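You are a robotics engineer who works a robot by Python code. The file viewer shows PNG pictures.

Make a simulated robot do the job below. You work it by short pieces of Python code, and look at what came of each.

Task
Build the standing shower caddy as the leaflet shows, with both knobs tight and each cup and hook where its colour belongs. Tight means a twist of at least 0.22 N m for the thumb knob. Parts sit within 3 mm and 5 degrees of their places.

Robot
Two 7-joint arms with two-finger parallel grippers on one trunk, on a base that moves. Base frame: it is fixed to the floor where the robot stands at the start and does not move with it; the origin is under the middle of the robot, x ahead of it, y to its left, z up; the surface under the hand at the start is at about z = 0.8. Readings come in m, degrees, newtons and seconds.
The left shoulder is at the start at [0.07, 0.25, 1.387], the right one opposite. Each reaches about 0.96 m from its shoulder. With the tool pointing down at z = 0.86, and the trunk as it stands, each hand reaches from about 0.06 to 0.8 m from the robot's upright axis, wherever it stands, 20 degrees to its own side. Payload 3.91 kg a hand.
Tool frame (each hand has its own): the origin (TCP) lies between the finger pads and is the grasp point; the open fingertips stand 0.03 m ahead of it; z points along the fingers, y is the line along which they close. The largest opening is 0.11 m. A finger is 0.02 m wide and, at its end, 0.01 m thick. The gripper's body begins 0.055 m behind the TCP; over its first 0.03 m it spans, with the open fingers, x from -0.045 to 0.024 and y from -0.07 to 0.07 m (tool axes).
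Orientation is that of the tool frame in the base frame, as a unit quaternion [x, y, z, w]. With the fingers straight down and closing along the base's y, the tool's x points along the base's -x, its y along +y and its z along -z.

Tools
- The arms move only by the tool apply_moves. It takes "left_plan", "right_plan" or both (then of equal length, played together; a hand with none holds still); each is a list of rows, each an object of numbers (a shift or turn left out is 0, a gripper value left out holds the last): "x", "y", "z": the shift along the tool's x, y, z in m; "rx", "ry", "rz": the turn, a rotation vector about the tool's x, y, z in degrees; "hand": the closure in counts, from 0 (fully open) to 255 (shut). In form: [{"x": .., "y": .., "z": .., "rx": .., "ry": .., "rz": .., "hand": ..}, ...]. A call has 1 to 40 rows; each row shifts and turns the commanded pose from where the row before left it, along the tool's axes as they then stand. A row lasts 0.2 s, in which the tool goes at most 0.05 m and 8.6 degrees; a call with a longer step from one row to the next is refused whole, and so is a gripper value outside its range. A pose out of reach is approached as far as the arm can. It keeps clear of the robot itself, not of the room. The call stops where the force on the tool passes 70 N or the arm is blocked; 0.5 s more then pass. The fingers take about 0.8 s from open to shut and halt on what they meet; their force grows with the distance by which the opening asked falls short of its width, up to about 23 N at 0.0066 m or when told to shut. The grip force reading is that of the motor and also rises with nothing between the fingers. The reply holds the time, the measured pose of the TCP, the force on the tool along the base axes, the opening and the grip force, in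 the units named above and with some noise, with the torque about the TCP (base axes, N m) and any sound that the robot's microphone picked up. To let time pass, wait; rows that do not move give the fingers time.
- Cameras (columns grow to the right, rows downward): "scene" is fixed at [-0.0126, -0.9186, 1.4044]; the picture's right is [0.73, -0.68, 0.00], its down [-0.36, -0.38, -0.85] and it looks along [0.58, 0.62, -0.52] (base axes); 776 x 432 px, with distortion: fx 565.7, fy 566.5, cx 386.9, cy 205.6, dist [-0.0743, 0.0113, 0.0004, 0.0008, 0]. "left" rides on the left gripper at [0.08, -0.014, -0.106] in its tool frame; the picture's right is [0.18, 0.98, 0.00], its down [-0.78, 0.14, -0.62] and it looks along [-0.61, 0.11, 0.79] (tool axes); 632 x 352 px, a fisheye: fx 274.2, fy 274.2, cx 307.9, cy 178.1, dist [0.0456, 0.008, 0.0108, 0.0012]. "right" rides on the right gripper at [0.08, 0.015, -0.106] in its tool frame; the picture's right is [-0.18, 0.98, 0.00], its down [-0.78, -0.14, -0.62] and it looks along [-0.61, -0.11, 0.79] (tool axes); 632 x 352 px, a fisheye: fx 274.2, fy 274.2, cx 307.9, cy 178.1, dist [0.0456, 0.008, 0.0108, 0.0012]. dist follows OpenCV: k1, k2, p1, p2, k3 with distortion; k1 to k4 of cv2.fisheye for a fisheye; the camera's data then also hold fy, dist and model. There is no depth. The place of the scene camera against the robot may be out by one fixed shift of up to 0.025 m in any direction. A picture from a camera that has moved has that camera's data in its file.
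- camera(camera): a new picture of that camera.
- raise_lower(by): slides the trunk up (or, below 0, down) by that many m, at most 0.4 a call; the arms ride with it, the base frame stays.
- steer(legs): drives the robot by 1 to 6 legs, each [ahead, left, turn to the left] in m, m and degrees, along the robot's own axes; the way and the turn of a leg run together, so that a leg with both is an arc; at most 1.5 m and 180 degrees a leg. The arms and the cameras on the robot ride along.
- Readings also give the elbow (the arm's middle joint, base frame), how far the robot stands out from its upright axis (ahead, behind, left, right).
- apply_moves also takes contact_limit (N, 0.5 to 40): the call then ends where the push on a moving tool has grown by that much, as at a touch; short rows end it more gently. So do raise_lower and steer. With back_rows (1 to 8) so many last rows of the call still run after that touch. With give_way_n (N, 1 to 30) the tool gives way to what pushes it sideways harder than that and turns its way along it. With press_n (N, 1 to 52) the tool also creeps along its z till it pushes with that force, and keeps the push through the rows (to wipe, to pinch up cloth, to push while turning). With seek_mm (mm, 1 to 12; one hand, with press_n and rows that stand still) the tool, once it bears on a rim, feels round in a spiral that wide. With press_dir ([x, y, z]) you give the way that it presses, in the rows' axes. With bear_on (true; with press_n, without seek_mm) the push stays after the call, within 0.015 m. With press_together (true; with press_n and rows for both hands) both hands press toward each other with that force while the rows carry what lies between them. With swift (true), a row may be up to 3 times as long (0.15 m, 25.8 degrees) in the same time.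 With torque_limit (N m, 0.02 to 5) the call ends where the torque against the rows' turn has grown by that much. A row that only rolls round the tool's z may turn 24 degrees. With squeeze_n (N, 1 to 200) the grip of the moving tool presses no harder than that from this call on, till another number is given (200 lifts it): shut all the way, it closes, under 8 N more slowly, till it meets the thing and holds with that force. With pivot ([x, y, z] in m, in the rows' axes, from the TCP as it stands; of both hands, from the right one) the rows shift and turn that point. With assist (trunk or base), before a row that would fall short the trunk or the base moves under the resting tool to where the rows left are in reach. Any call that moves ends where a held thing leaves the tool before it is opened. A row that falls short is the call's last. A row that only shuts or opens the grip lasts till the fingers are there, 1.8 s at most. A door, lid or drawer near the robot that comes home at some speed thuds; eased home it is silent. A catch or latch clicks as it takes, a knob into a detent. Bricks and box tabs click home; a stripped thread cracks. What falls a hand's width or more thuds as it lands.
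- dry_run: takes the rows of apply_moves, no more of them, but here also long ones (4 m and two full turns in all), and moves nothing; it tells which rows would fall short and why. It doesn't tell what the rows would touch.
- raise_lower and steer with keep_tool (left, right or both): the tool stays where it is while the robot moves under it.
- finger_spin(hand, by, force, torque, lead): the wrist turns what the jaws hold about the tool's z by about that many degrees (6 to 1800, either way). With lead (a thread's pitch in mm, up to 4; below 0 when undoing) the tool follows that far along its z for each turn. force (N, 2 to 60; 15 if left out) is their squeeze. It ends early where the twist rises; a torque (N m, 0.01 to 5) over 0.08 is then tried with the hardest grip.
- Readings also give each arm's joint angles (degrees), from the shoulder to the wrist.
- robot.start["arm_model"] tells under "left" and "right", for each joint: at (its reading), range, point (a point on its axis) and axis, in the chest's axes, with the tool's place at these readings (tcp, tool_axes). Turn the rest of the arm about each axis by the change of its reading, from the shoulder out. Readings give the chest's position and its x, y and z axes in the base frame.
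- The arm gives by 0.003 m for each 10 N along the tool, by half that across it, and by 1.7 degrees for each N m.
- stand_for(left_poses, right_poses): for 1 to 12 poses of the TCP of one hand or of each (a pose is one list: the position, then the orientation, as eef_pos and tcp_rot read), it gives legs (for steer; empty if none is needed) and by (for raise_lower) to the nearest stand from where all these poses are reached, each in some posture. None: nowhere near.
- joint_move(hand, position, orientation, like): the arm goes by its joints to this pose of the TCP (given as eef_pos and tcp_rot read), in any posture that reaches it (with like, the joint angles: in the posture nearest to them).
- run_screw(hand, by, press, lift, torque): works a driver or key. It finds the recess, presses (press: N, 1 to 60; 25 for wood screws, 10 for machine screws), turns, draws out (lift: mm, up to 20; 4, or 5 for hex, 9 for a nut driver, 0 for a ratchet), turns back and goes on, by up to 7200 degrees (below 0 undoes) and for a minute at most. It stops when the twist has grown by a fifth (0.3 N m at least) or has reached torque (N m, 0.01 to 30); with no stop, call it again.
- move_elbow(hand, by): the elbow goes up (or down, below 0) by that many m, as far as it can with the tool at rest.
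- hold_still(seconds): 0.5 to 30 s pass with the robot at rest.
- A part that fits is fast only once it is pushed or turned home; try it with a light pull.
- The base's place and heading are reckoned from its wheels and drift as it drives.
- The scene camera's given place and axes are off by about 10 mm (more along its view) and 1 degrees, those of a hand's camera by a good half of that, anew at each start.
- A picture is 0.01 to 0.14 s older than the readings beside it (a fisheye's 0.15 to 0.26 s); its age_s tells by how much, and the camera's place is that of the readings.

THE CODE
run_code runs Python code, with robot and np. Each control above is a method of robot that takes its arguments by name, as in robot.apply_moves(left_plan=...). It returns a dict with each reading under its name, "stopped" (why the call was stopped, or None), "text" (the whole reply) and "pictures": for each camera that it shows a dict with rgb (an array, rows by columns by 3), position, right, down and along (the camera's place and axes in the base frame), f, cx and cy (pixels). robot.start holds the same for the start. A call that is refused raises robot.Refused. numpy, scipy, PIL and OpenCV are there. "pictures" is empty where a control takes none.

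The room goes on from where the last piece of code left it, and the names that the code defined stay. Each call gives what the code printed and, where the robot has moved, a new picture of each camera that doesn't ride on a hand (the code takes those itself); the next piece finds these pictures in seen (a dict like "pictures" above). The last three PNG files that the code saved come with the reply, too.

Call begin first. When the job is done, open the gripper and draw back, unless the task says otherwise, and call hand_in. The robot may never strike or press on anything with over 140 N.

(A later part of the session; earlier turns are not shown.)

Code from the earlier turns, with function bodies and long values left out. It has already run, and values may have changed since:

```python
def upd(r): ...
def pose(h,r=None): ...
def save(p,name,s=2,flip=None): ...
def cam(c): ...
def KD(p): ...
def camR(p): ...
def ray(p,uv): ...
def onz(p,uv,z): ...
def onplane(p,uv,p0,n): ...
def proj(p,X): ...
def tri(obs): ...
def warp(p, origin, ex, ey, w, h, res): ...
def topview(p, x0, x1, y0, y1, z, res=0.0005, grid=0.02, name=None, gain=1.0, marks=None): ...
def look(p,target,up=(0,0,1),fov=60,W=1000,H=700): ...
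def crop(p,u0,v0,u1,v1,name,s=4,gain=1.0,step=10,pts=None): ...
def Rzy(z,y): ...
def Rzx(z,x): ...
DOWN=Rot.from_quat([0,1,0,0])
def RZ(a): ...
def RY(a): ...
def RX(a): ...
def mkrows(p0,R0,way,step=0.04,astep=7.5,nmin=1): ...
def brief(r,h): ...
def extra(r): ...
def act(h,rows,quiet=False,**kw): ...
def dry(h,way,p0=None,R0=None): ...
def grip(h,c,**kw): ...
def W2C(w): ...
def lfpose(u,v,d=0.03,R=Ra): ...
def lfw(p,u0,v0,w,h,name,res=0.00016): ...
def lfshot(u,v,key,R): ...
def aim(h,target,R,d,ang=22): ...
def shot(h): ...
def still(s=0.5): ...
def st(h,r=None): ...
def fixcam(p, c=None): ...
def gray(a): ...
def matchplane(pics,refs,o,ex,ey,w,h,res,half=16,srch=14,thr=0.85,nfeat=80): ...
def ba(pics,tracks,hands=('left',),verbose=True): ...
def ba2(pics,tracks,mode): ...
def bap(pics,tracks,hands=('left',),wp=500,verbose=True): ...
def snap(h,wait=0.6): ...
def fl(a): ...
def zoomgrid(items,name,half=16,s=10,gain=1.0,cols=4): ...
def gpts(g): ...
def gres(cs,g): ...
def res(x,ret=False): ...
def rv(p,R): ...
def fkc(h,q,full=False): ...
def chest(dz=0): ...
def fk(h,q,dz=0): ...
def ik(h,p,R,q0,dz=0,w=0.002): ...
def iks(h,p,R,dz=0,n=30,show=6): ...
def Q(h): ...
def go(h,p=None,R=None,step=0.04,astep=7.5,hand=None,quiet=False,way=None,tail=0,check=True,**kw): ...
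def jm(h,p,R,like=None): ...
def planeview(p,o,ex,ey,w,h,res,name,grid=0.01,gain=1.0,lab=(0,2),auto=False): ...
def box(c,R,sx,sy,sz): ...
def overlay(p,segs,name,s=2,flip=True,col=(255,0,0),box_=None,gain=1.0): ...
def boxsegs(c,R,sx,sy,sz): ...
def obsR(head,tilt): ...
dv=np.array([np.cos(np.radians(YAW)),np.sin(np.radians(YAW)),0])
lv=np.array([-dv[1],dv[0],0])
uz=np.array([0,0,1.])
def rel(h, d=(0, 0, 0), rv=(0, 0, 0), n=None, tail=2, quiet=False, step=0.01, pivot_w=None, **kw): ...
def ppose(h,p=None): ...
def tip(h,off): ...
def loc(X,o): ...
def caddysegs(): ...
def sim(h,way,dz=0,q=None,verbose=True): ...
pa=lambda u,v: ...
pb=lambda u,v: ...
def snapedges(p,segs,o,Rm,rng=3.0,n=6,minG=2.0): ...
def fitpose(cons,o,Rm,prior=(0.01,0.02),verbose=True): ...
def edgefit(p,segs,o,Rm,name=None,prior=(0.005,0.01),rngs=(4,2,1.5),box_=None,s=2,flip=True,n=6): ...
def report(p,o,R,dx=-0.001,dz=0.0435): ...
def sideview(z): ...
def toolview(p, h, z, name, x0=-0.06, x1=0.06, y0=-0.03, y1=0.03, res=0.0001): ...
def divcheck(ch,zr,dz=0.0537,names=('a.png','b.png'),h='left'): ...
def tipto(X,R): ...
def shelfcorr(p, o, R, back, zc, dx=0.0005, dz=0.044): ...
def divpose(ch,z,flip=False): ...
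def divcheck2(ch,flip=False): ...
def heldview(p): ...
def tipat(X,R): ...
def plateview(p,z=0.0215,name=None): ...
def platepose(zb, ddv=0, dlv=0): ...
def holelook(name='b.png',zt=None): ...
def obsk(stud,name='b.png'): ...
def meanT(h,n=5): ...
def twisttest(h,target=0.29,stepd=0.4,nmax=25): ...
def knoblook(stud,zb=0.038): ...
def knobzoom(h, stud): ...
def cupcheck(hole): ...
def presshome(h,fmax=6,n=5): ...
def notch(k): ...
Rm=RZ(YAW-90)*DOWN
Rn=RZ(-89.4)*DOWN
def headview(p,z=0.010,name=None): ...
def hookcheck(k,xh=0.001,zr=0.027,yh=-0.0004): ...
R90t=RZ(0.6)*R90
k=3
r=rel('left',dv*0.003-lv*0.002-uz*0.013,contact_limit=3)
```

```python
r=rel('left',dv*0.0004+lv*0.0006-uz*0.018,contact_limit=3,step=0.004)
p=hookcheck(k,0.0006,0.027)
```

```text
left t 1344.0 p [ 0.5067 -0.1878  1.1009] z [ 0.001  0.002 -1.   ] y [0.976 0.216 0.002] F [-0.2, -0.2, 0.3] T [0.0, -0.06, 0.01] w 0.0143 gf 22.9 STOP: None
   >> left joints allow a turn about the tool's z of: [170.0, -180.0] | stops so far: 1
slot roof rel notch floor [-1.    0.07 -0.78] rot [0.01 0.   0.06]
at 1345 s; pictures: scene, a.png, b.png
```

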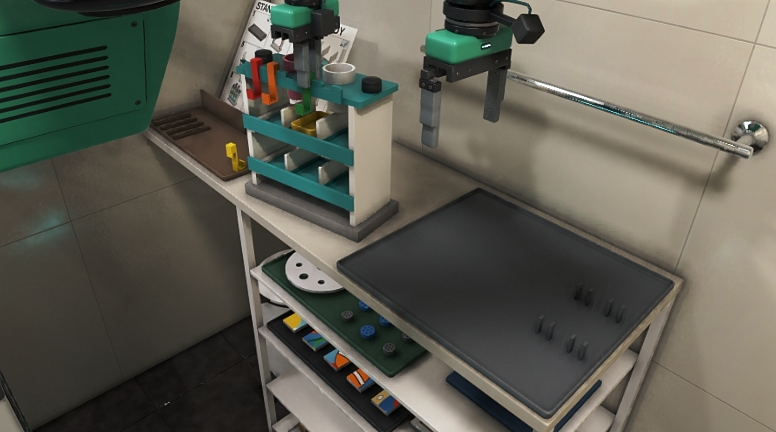

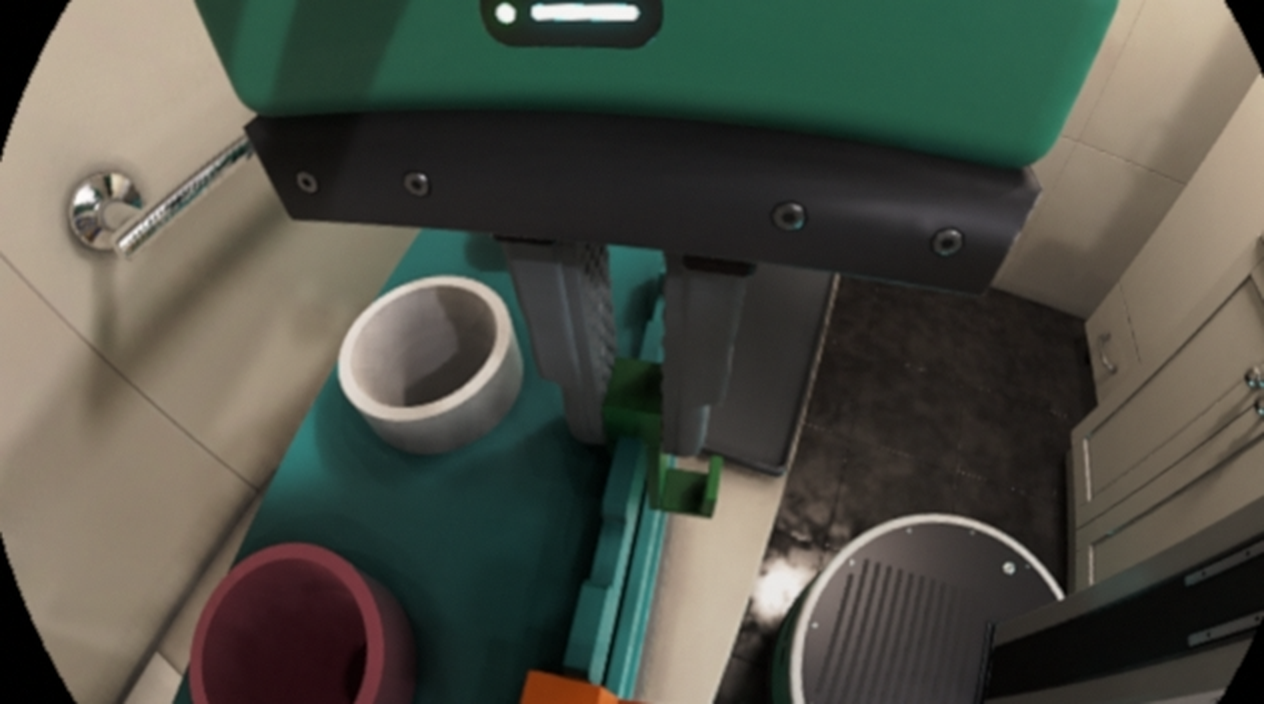

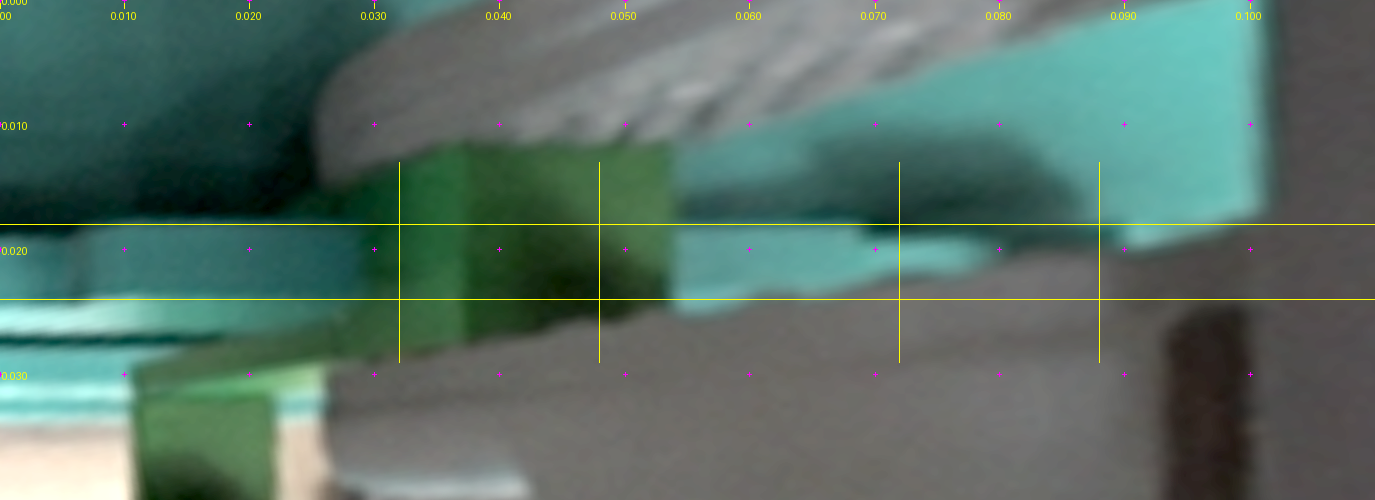

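```python
presshome('left',4.0)
r=grip('left',W2C(0.028))
r=rel('left',uz*0.05,contact_limit=4)
p=snap('left'); save(p,'a.png',2,flip=True)
planeview(p,notch(k)+uz*0.0175+dv*0.02+lv*0.10,-lv,-dv,0.15,0.05,0.0001,'b.png',lab=None,auto=True);
```

```text
0 [-58.3 -42.  276.1] [-0.1  0.2  1.6] []
1 [-58.5 -42.  276.1] [ 0.9 -0.   4.8] []
left t 1348.5 p [ 0.5055 -0.188   1.0999] z [-0.     0.003 -1.   ] y [0.976 0.216 0.   ] F [0.0, 0.1, 0.4] T [-0.01, 0.0, 0.0] w 0.0285 gf 0.0 STOP: None
   >> left joints allow a turn about the tool's z of: [170.0, -180.0] | stops so far: 1
left t 1351.0 p [ 0.5045 -0.1892  1.1491] z [-0.     0.003 -1.   ] y [0.976 0.216 0.   ] F [0.0, 0.8, 0.0] T [-0.01, 0.03, 0.03] w 0.0285 gf 0.0 STOP: None
   >> left joints allow a turn about the tool's z of: [170.0, -170.0] | stops so far: 1
at 1352 s; pictures: scene, a.png, b.png
```

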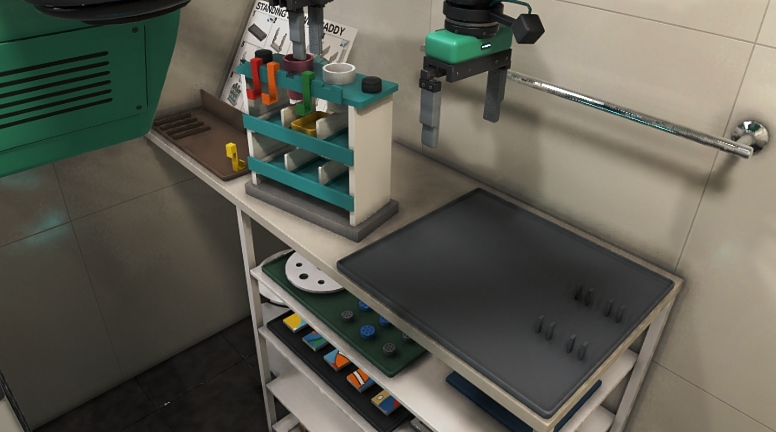

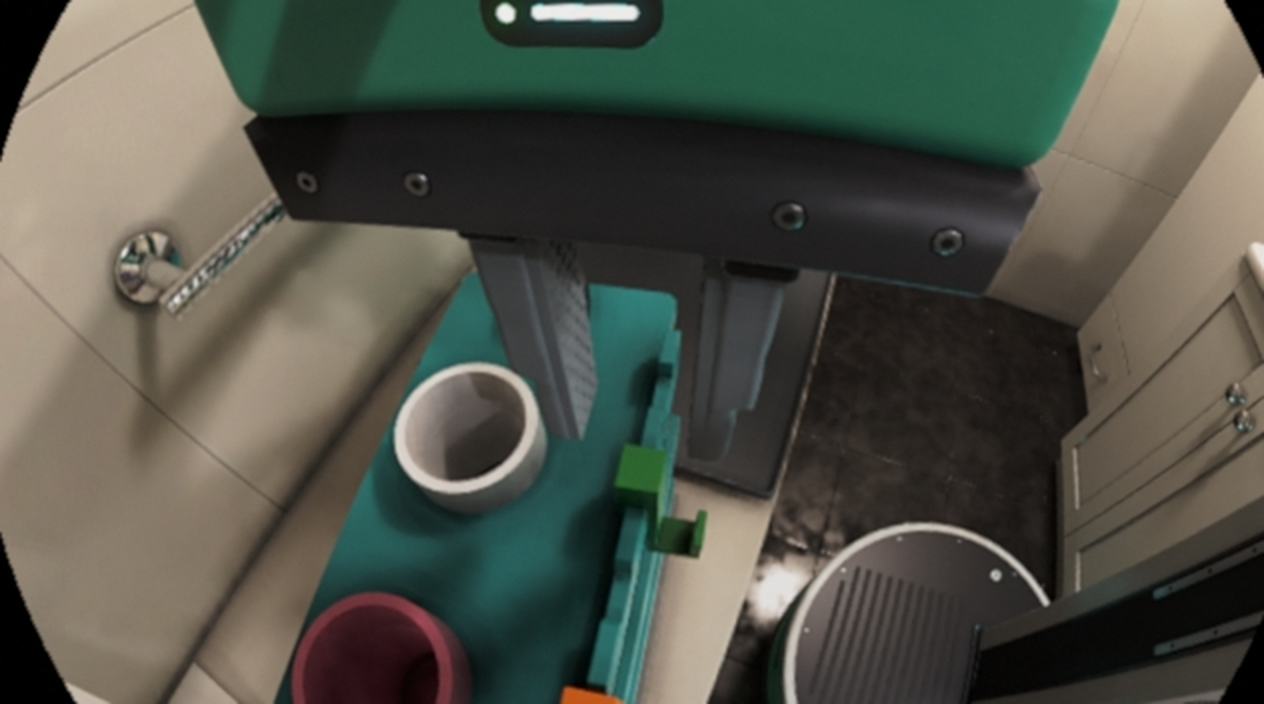

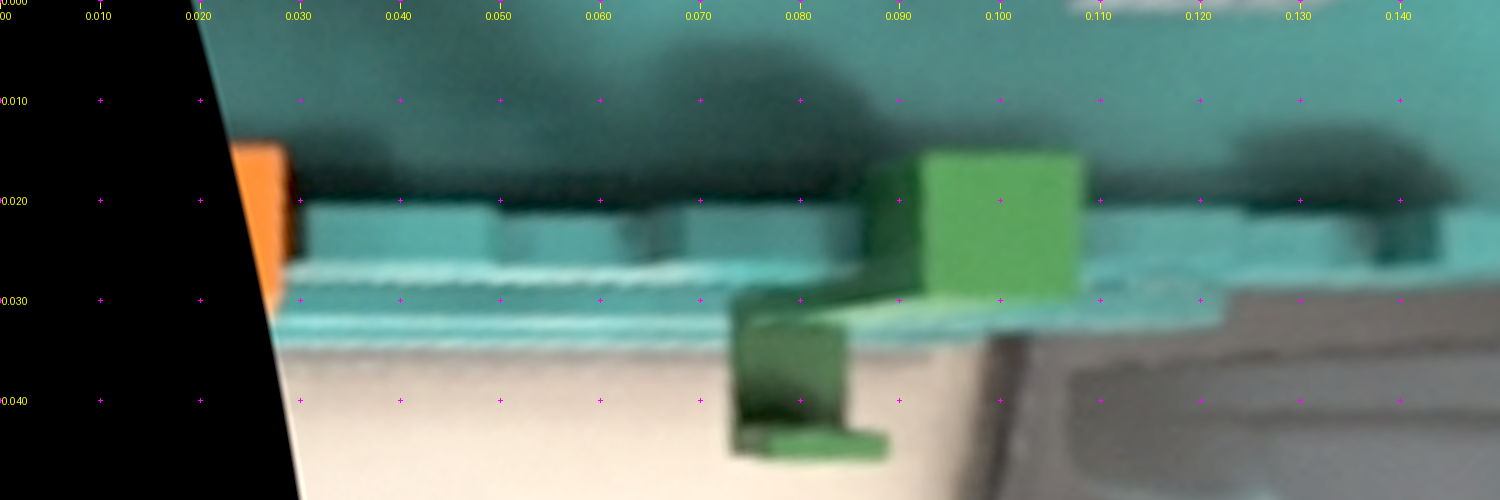

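```python
Ry_=RZ(-78)*DOWN
r=go('left',way=[(notch(3)+uz*0.115,Rm),((0.475,0.13,1.19),Ry_),((0.478,0.105,0.94),Ry_)],step=0.03,hand=W2C(0.032),tail=3)
p=snap('left'); save(p,'a.png',2,flip=True); tp,tR=ppose('left',p); print(tp,Q('left'))
planeview(p,(0.46,0.13,0.8697),(1,0,0),(0,-1,0),0.17,0.09,0.00012,'b.png',lab=(0,1),auto=True);
```

```text
left t 1357.3 p [0.4804 0.1055 0.9417] z [ 0.  0. -1.] y [0.978 0.208 0.   ] F [0.2, -0.6, 0.0] T [0.0, 0.01, 0.01] w 0.0324 gf 0.1 STOP: None
   >> left joints allow a turn about the tool's z of: [130.0, -210.0] | stops so far: 1
[0.4807 0.106  0.9406] [ 60.5  73.5 -94.6 103.9  72.2 -60.5 -42.5]
at 1358 s; pictures: scene, a.png, b.png
```

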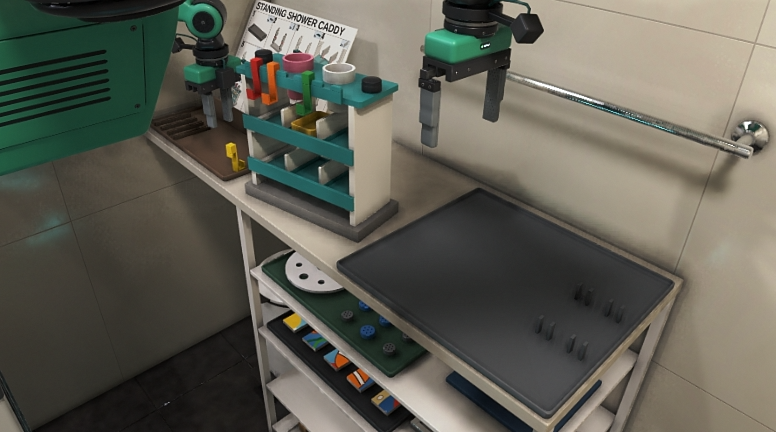

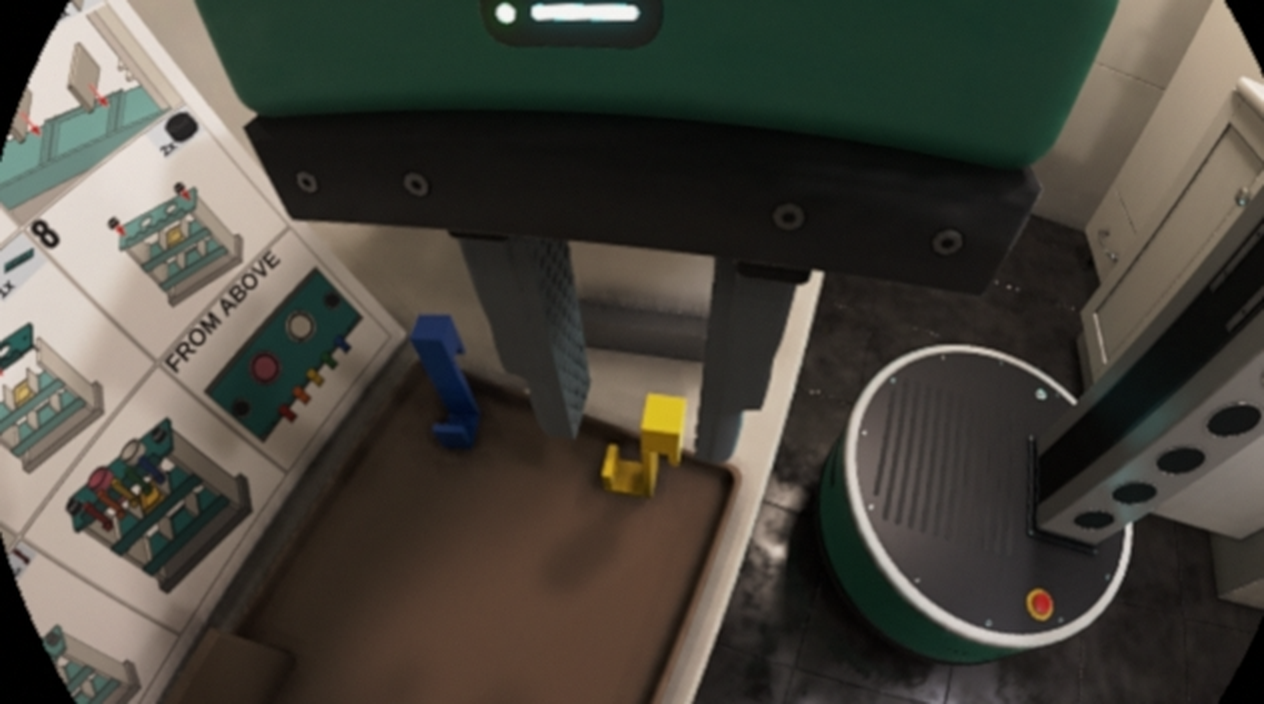

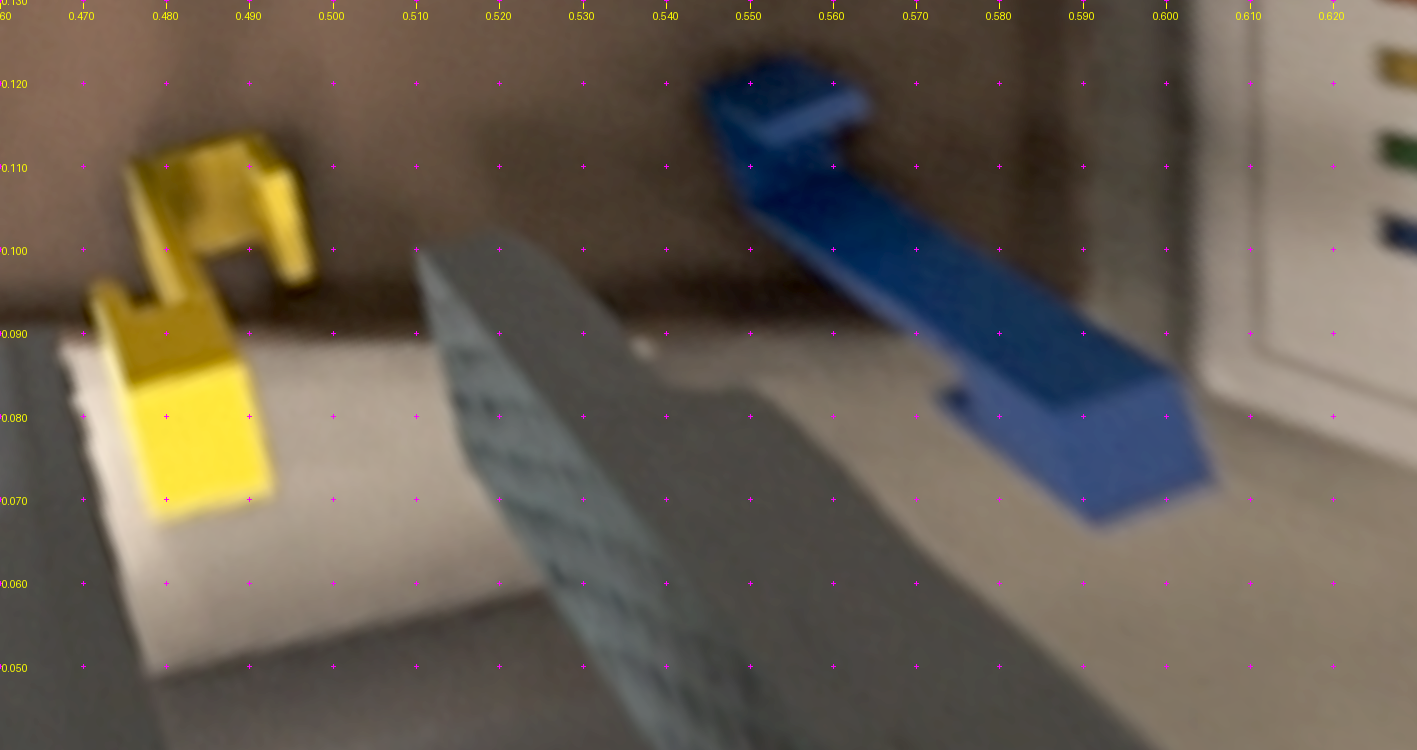

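```python
Ry_=RZ(-77)*DOWN
r=go('left',(0.484,0.077,0.912),Ry_,step=0.01,tail=3,contact_limit=3)
p=snap('left'); save(p,'a.png',2,flip=True); tp,tR=ppose('left',p); print(tp,Q('left'))
_=headview(p,tp[2]-0.8697,'b.png')
```

```text
left t 1360.3 p [0.4832 0.0772 0.9122] z [-0.003 -0.003 -1.   ] y [ 0.976  0.216 -0.003] F [-0.5, 0.9, 0.4] T [-0.01, 0.01, 0.02] w 0.0324 gf 0.1 STOP: None
   >> left joints allow a turn about the tool's z of: [130.0, -210.0] | stops so far: 1
[0.4844 0.0777 0.9109] [ 60.   69.  -97.4 102.5  69.5 -58.5 -37.3]
at 1361 s; pictures: scene, a.png, b.png
```

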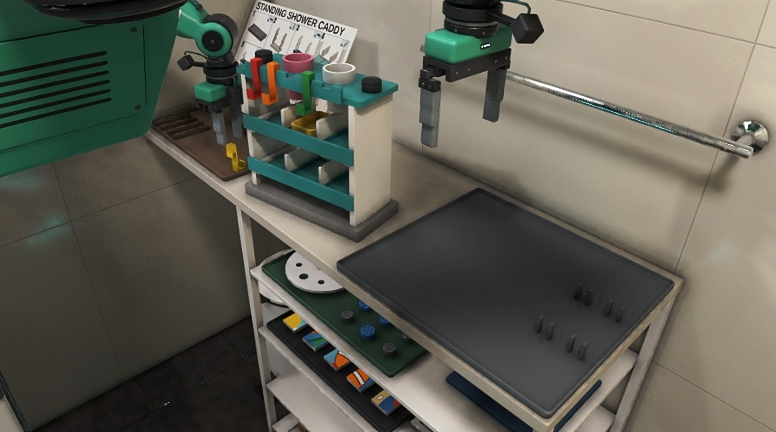

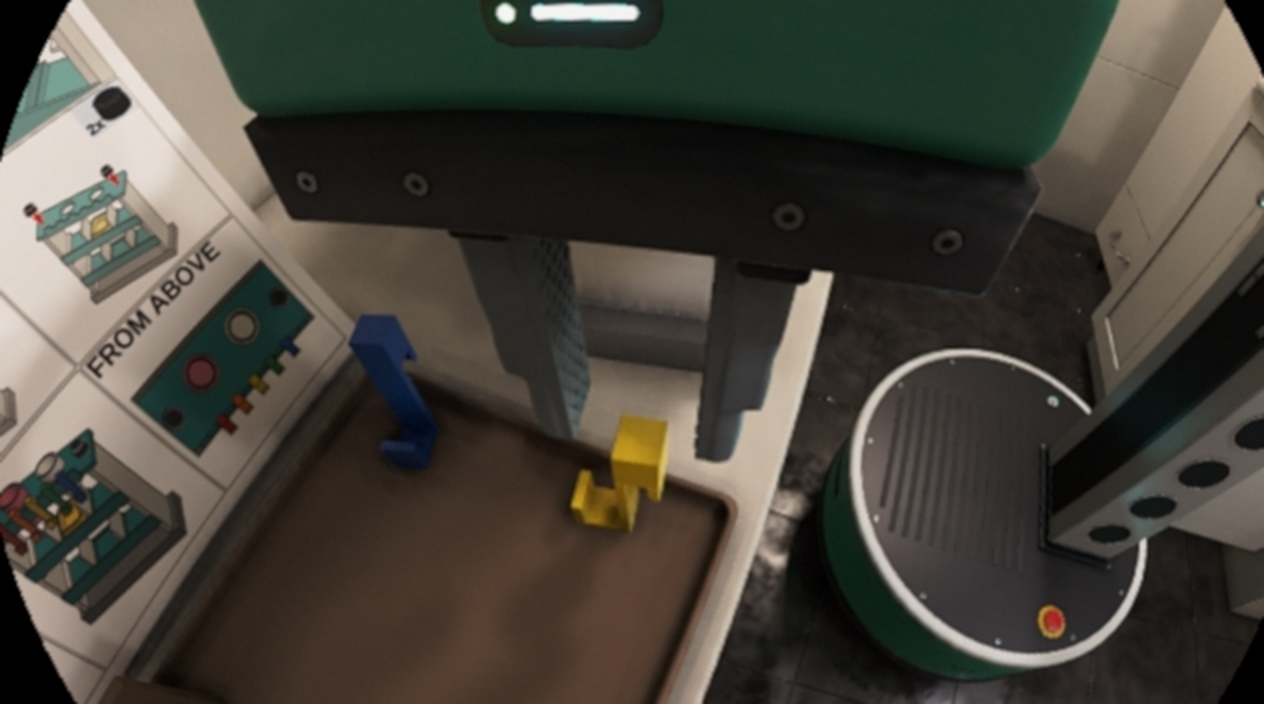

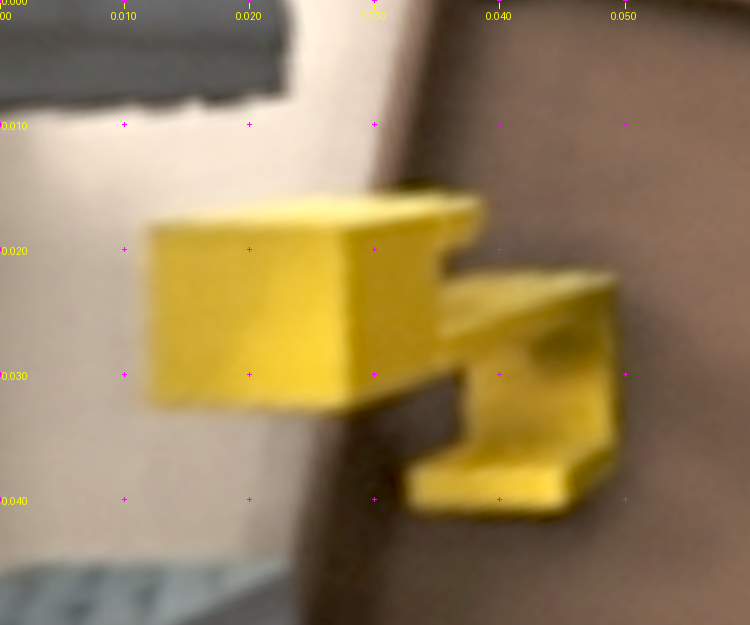

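```python
r=rel('left',(0,0,-0.0315),contact_limit=3)
if r['stopped'] is None:
    r=grip('left',255)
    r=rel('left',(0,0,0.02),contact_limit=4)
    if r['stopped'] is None:
        r=go('left',(0.50,0.20,0.96),Ry_,step=0.02,tail=2)
    p=snap('left'); save(p,'a.png',2,flip=True)
    _=headview(p,0.010,'b.png')
```

```text
left t 1362.7 p [0.4828 0.0788 0.8783] z [-0.003 -0.003 -1.   ] y [ 0.976  0.216 -0.003] F [-0.3, 0.0, -1.2] T [0.0, 0.0, 0.04] w 0.0324 gf 0.0 STOP: None
   >> left joints allow a turn about the tool's z of: [140.0, -210.0] | stops so far: 1
left t 1363.7 p [0.4838 0.0789 0.8796] z [-0.004 -0.002 -1.   ] y [ 0.975  0.223 -0.004] F [-0.3, -0.6, -0.7] T [0.02, 0.0, -0.01] w 0.0141 gf 23.4 STOP: None
   >> left joints allow a turn about the tool's z of: [140.0, -210.0] | stops so far: 1
left t 1365.2 p [0.4844 0.0782 0.8984] z [-0.004 -0.002 -1.   ] y [ 0.975  0.223 -0.004] F [0.0, 0.6, 0.2] T [0.0, 0.02, -0.02] w 0.0141 gf 23.5 STOP: None
   >> left joints allow a turn about the tool's z of: [140.0, -210.0] | stops so far: 1
left t 1367.1 p [0.4995 0.1986 0.9601] z [-0.     0.003 -1.   ] y [0.974 0.226 0.   ] F [0.1, -1.6, 0.3] T [0.02, -0.02, 0.0] w 0.0141 gf 22.8 STOP: None
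   >> left joints allow a turn about the tool's z of: [110.0, -230.0] | stops so far: 1
at 1368 s; pictures: scene, a.png, b.png
```

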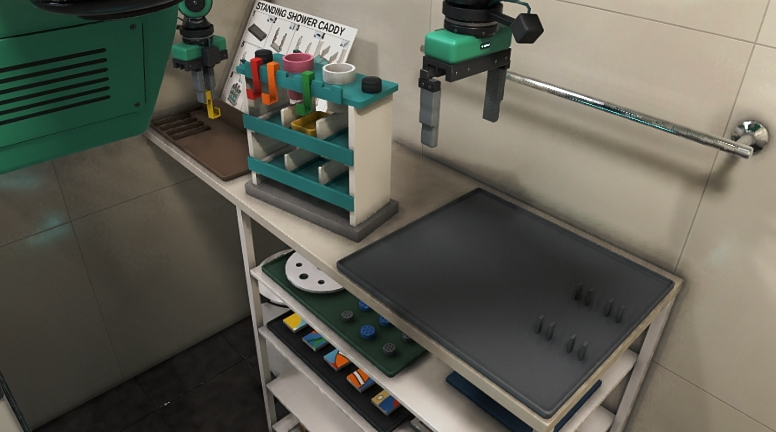

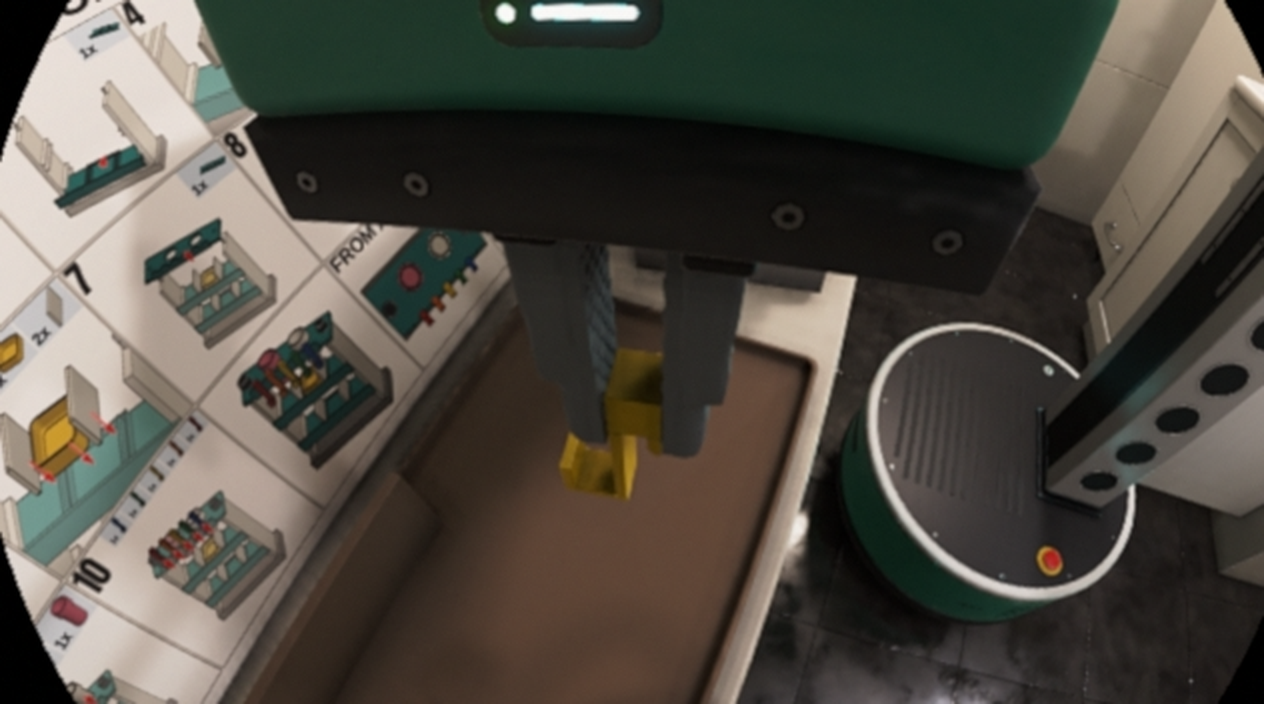

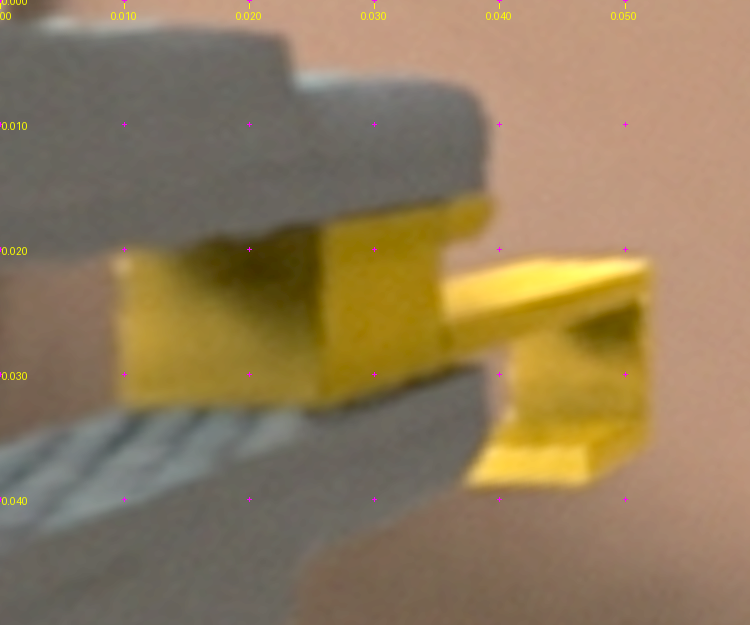

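```python
r=go('left',way=[((0.54,0.25,1.0),Ry_),((0.54,0.25,1.0),DOWN),((0.54,0.26,1.0),R90t),((0.594,0.28,0.96),R90t)],step=0.03,tail=2)
r=go('left',(0.599,0.28,0.908),R90t,step=0.01,tail=3,contact_limit=3)
p=snap('left'); save(p,'a.png',2,flip=True); tp,tR=ppose('left',p); print(tp,Q('left'))
_=headview(p,tp[2]-0.8637,'b.png')
```

```text
left t 1374.4 p [0.5938 0.2814 0.9607] z [ 0.003  0.003 -1.   ] y [-1.    -0.003 -0.003] F [0.1, -0.5, 0.3] T [-0.05, -0.02, 0.02] w 0.0141 gf 23.0 STOP: None
   >> left joints allow a turn about the tool's z of: [260.0, -80.0] | stops so far: 1
left t 1377.2 p [0.6004 0.2784 0.9081] z [ 0.  0. -1.] y [-1.    -0.011  0.   ] F [0.2, -0.1, -0.6] T [-0.01, 0.02, -0.02] w 0.0141 gf 23.3 STOP: None
   >> left joints allow a turn about the tool's z of: [250.0, -80.0] | stops so far: 1
[0.5987 0.2804 0.9094] [ 61.   61.5 -90.4  58.6  91.8 -60.4  87.4]
at 1378 s; pictures: scene, a.png, b.png
```

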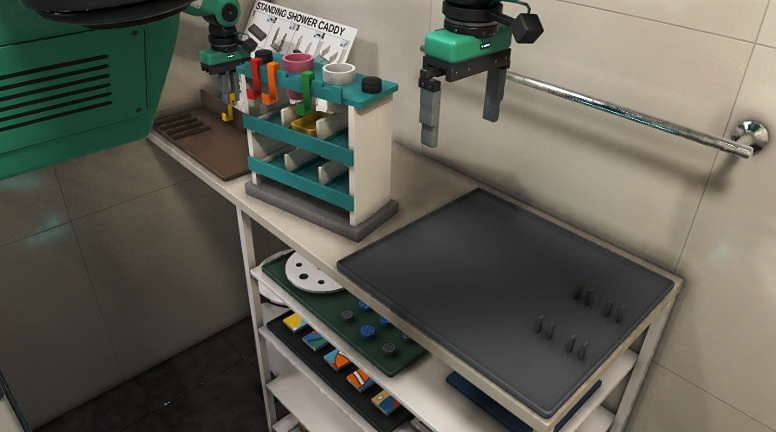

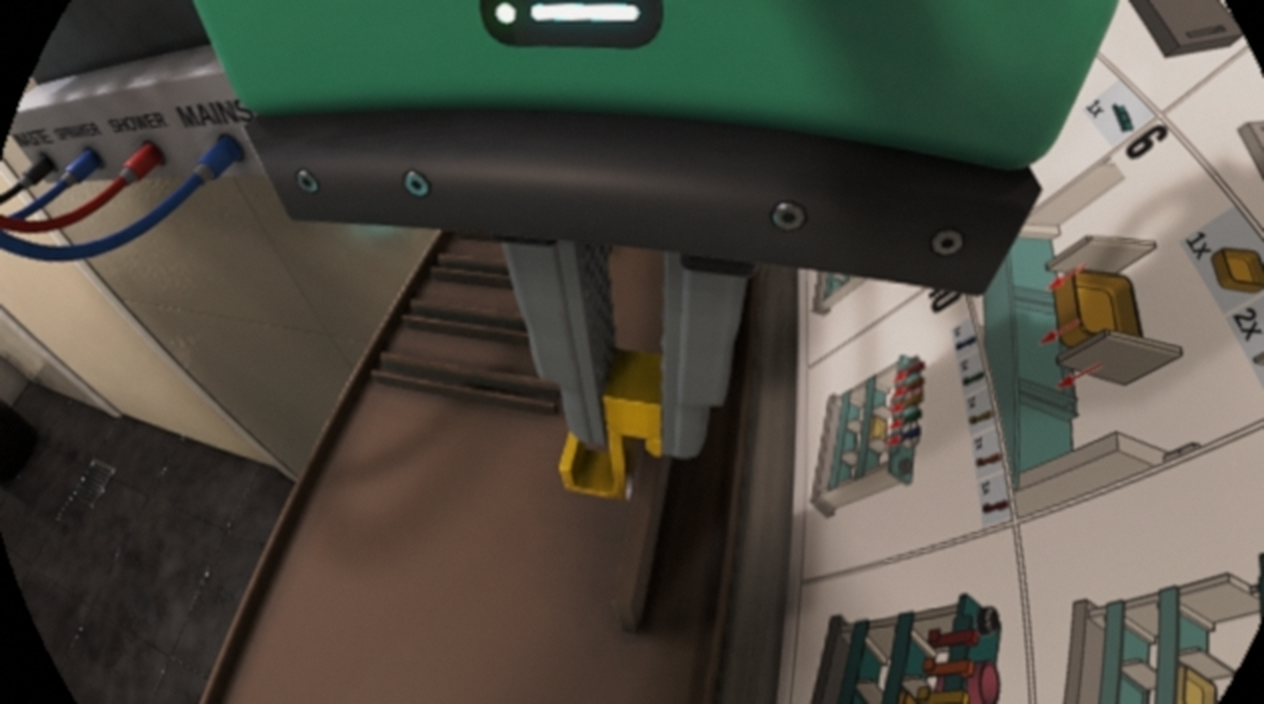

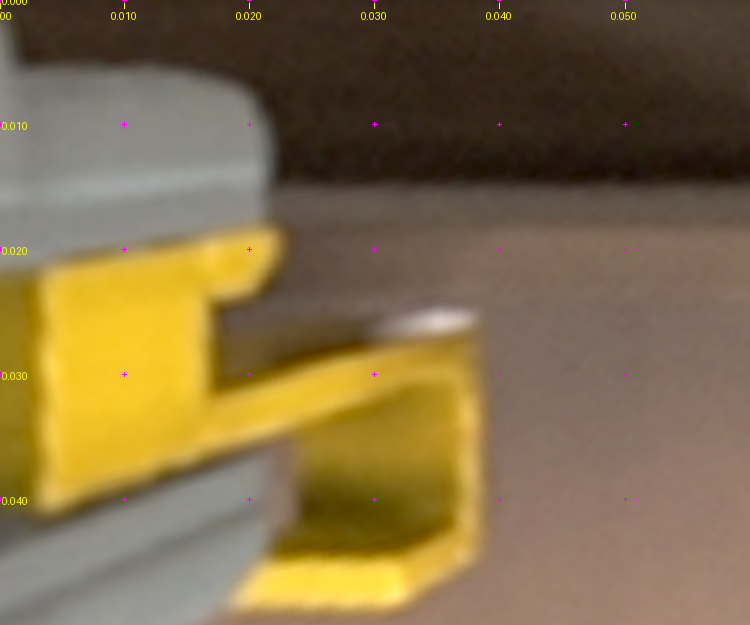

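```python
r=rel('left',(0.0042,0,-0.004),contact_limit=3)
r=rel('left',(0,0,-0.015),contact_limit=3,step=0.004)
p=snap('left'); save(p,'a.png',2,flip=True); tp,tR=ppose('left',p); print(tp)
_=headview(p,tp[2]-0.8637,'b.png')
```

```text
left t 1378.6 p [0.6028 0.278  0.9043] z [ 0.  0. -1.] y [-1.    -0.011  0.   ] F [1.0, -0.8, 0.3] T [0.01, -0.03, 0.02] w 0.0141 gf 23.1 STOP: None
   >> left joints allow a turn about the tool's z of: [250.0, -80.0] | stops so far: 1
left t 1380.0 p [0.6036 0.2783 0.8886] z [ 0.001  0.001 -1.   ] y [-1.    -0.011 -0.001] F [0.3, 0.1, -0.8] T [-0.02, -0.02, -0.02] w 0.0141 gf 23.5 STOP: None
   >> left joints allow a turn about the tool's z of: [250.0, -80.0] | stops so far: 1
[0.6026 0.2787 0.8872]
at 1381 s; pictures: scene, a.png, b.png
```

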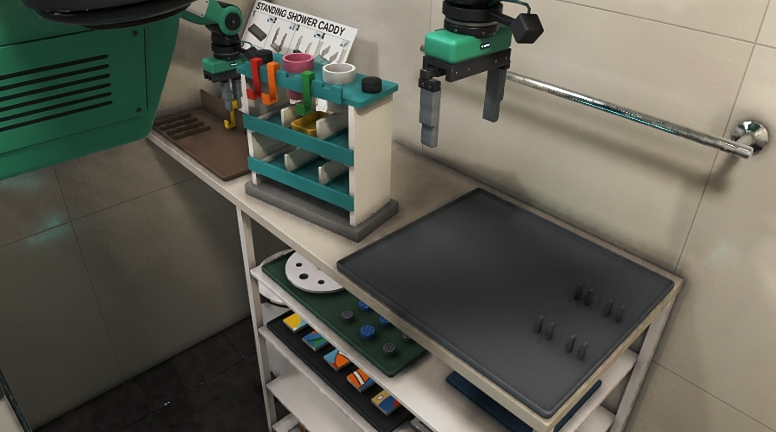

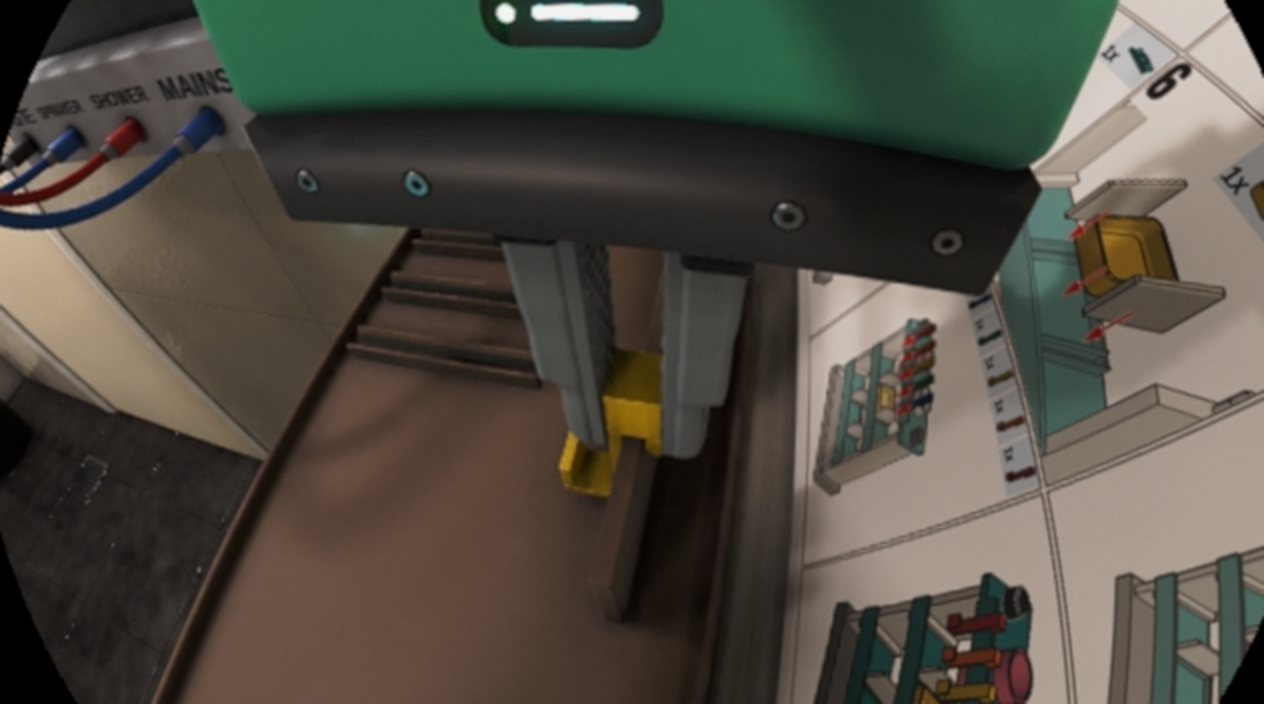

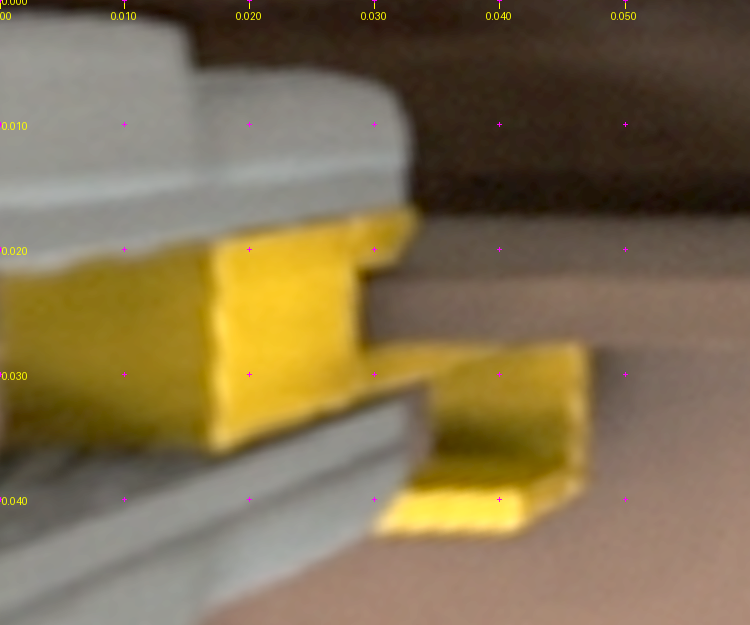

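```python
r=grip('left',W2C(0.032))
r=rel('left',(0,0,0.05))
r=go('left',way=[((0.56,0.27,1.0),R90t),((0.56,0.27,1.0),DOWN),((0.56,0.27,1.0),Rn),((0.6025,0.2805,0.925),Rn)],step=0.03,tail=3)
p=snap('left'); save(p,'a.png',2,flip=True); tp,tR=ppose('left',p); print(tp,Q('left'))
_=headview(p,tp[2]-0.8807,'b.png')
```

```text
left t 1381.6 p [0.6041 0.2786 0.8891] z [ 0.001 -0.001 -1.   ] y [-1.    -0.011 -0.001] F [0.3, -0.3, -0.5] T [0.04, -0.01, 0.02] w 0.0322 gf 0.1 STOP: None
   >> left joints allow a turn about the tool's z of: [250.0, -80.0] | stops so far: 1
left t 1383.3 p [0.6023 0.2786 0.9388] z [ 0.001 -0.001 -1.   ] y [-1.    -0.011 -0.001] F [0.2, -0.7, 0.0] T [-0.02, -0.02, 0.0] w 0.0322 gf 0.0 STOP: None
   >> left joints allow a turn about the tool's z of: [260.0, -80.0] | stops so far: 1
left t 1390.5 p [0.6039 0.2806 0.9267] z [ 0.    -0.003 -1.   ] y [ 1.     0.014 -0.   ] F [0.3, 0.1, 1.1] T [0.0, -0.01, -0.03] w 0.0322 gf 0.1 STOP: None
   >> left joints allow a turn about the tool's z of: [70.0, -260.0] | stops so far: 1
[0.6045 0.2805 0.9243] [ 64.4  62.4 -92.7  59.5  92.8 -62.  -92.4]
at 1391 s; pictures: scene, a.png, b.png
```

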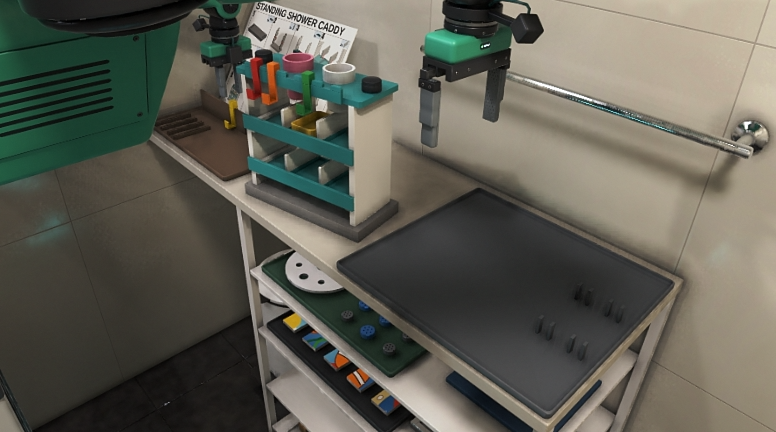

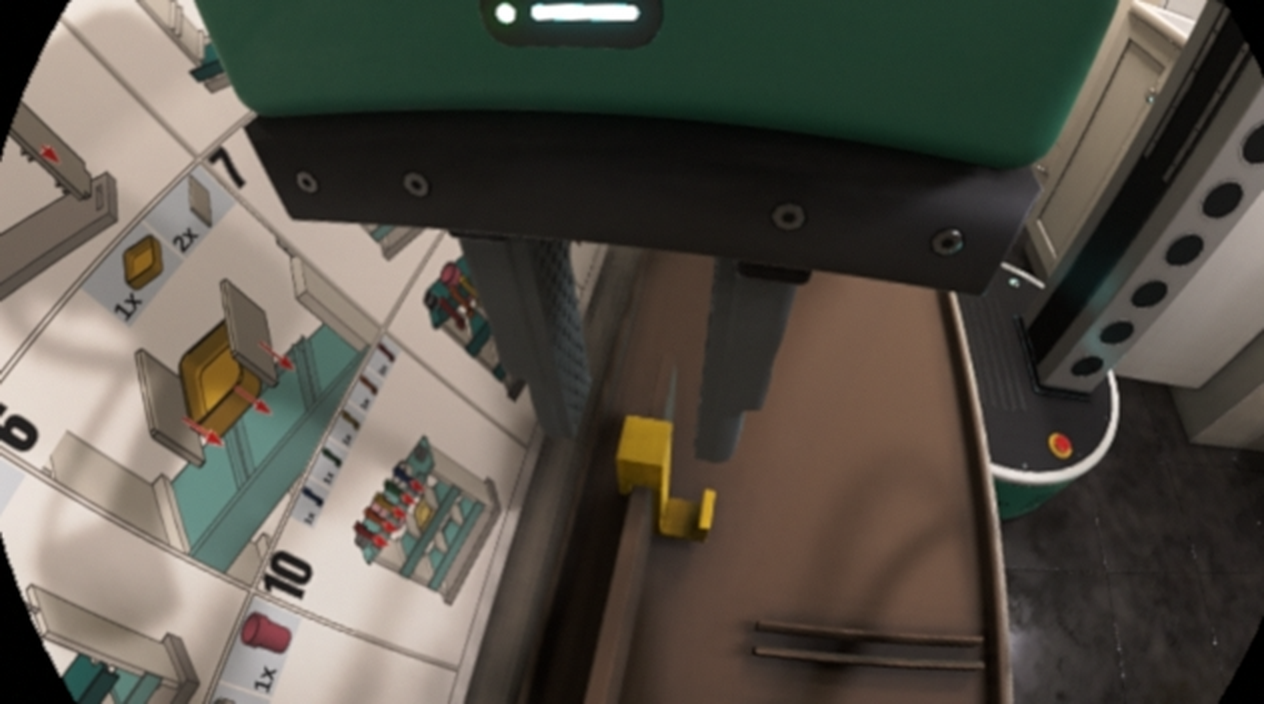

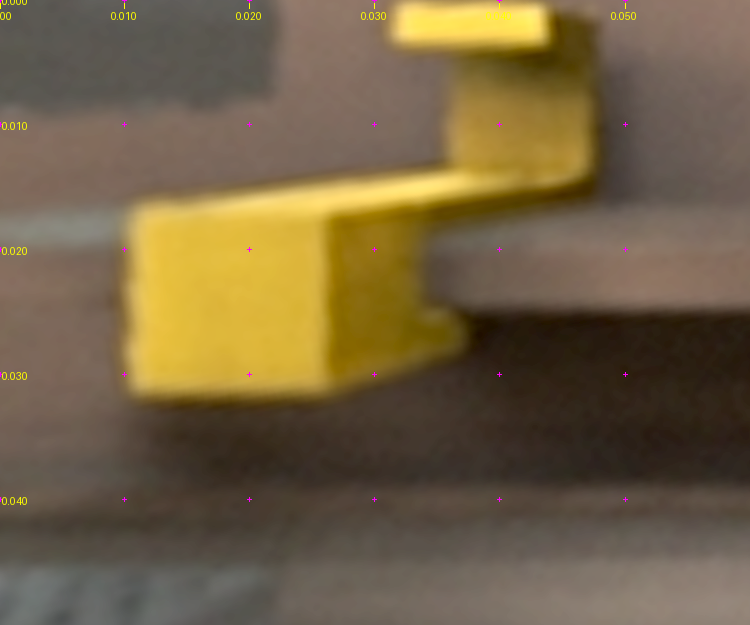

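```python
r=rel('left',(-0.0008,-0.002,-0.0345),contact_limit=4)
if r['stopped'] is None:
    r=grip('left',255)
    r=rel('left',(0,0,0.025),contact_limit=4)
    if r['stopped'] is None:
        r=go('left',(0.585,0.275,0.98),Rn,step=0.02,tail=2)
    p=snap('left'); save(p,'a.png',2,flip=True)
    _=headview(p,0.010,'b.png')
```

```text
left t 1393.0 p [0.6028 0.2806 0.8904] z [ 0.    -0.003 -1.   ] y [ 1.     0.014 -0.   ] F [0.2, -0.1, 0.0] T [0.04, 0.01, 0.01] w 0.0322 gf 0.1 STOP: None
   >> left joints allow a turn about the tool's z of: [70.0, -260.0] | stops so far: 1
left t 1394.0 p [0.6014 0.2784 0.8911] z [ 0.    -0.003 -1.   ] y [ 1.     0.014 -0.   ] F [0.9, -0.7, -0.4] T [0.01, -0.03, -0.04] w 0.0144 gf 23.0 STOP: None
   >> left joints allow a turn about the tool's z of: [70.0, -260.0] | stops so far: 1
left t 1395.6 p [0.6016 0.281  0.9155] z [-0.003 -0.003 -1.   ] y [ 1.     0.014 -0.003] F [-0.7, 0.1, -0.2] T [0.02, 0.02, 0.01] w 0.0143 gf 23.0 STOP: None
   >> left joints allow a turn about the tool's z of: [70.0, -260.0] | stops so far: 1
left t 1397.1 p [0.5871 0.2735 0.9792] z [-0.003 -0.003 -1.   ] y [ 1.     0.014 -0.003] F [0.1, -0.6, 0.8] T [0.01, 0.03, -0.03] w 0.0143 gf 22.2 STOP: None
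   >> left joints allow a turn about the tool's z of: [80.0, -260.0] | stops so far: 1
at 1398 s; pictures: scene, a.png, b.png
```

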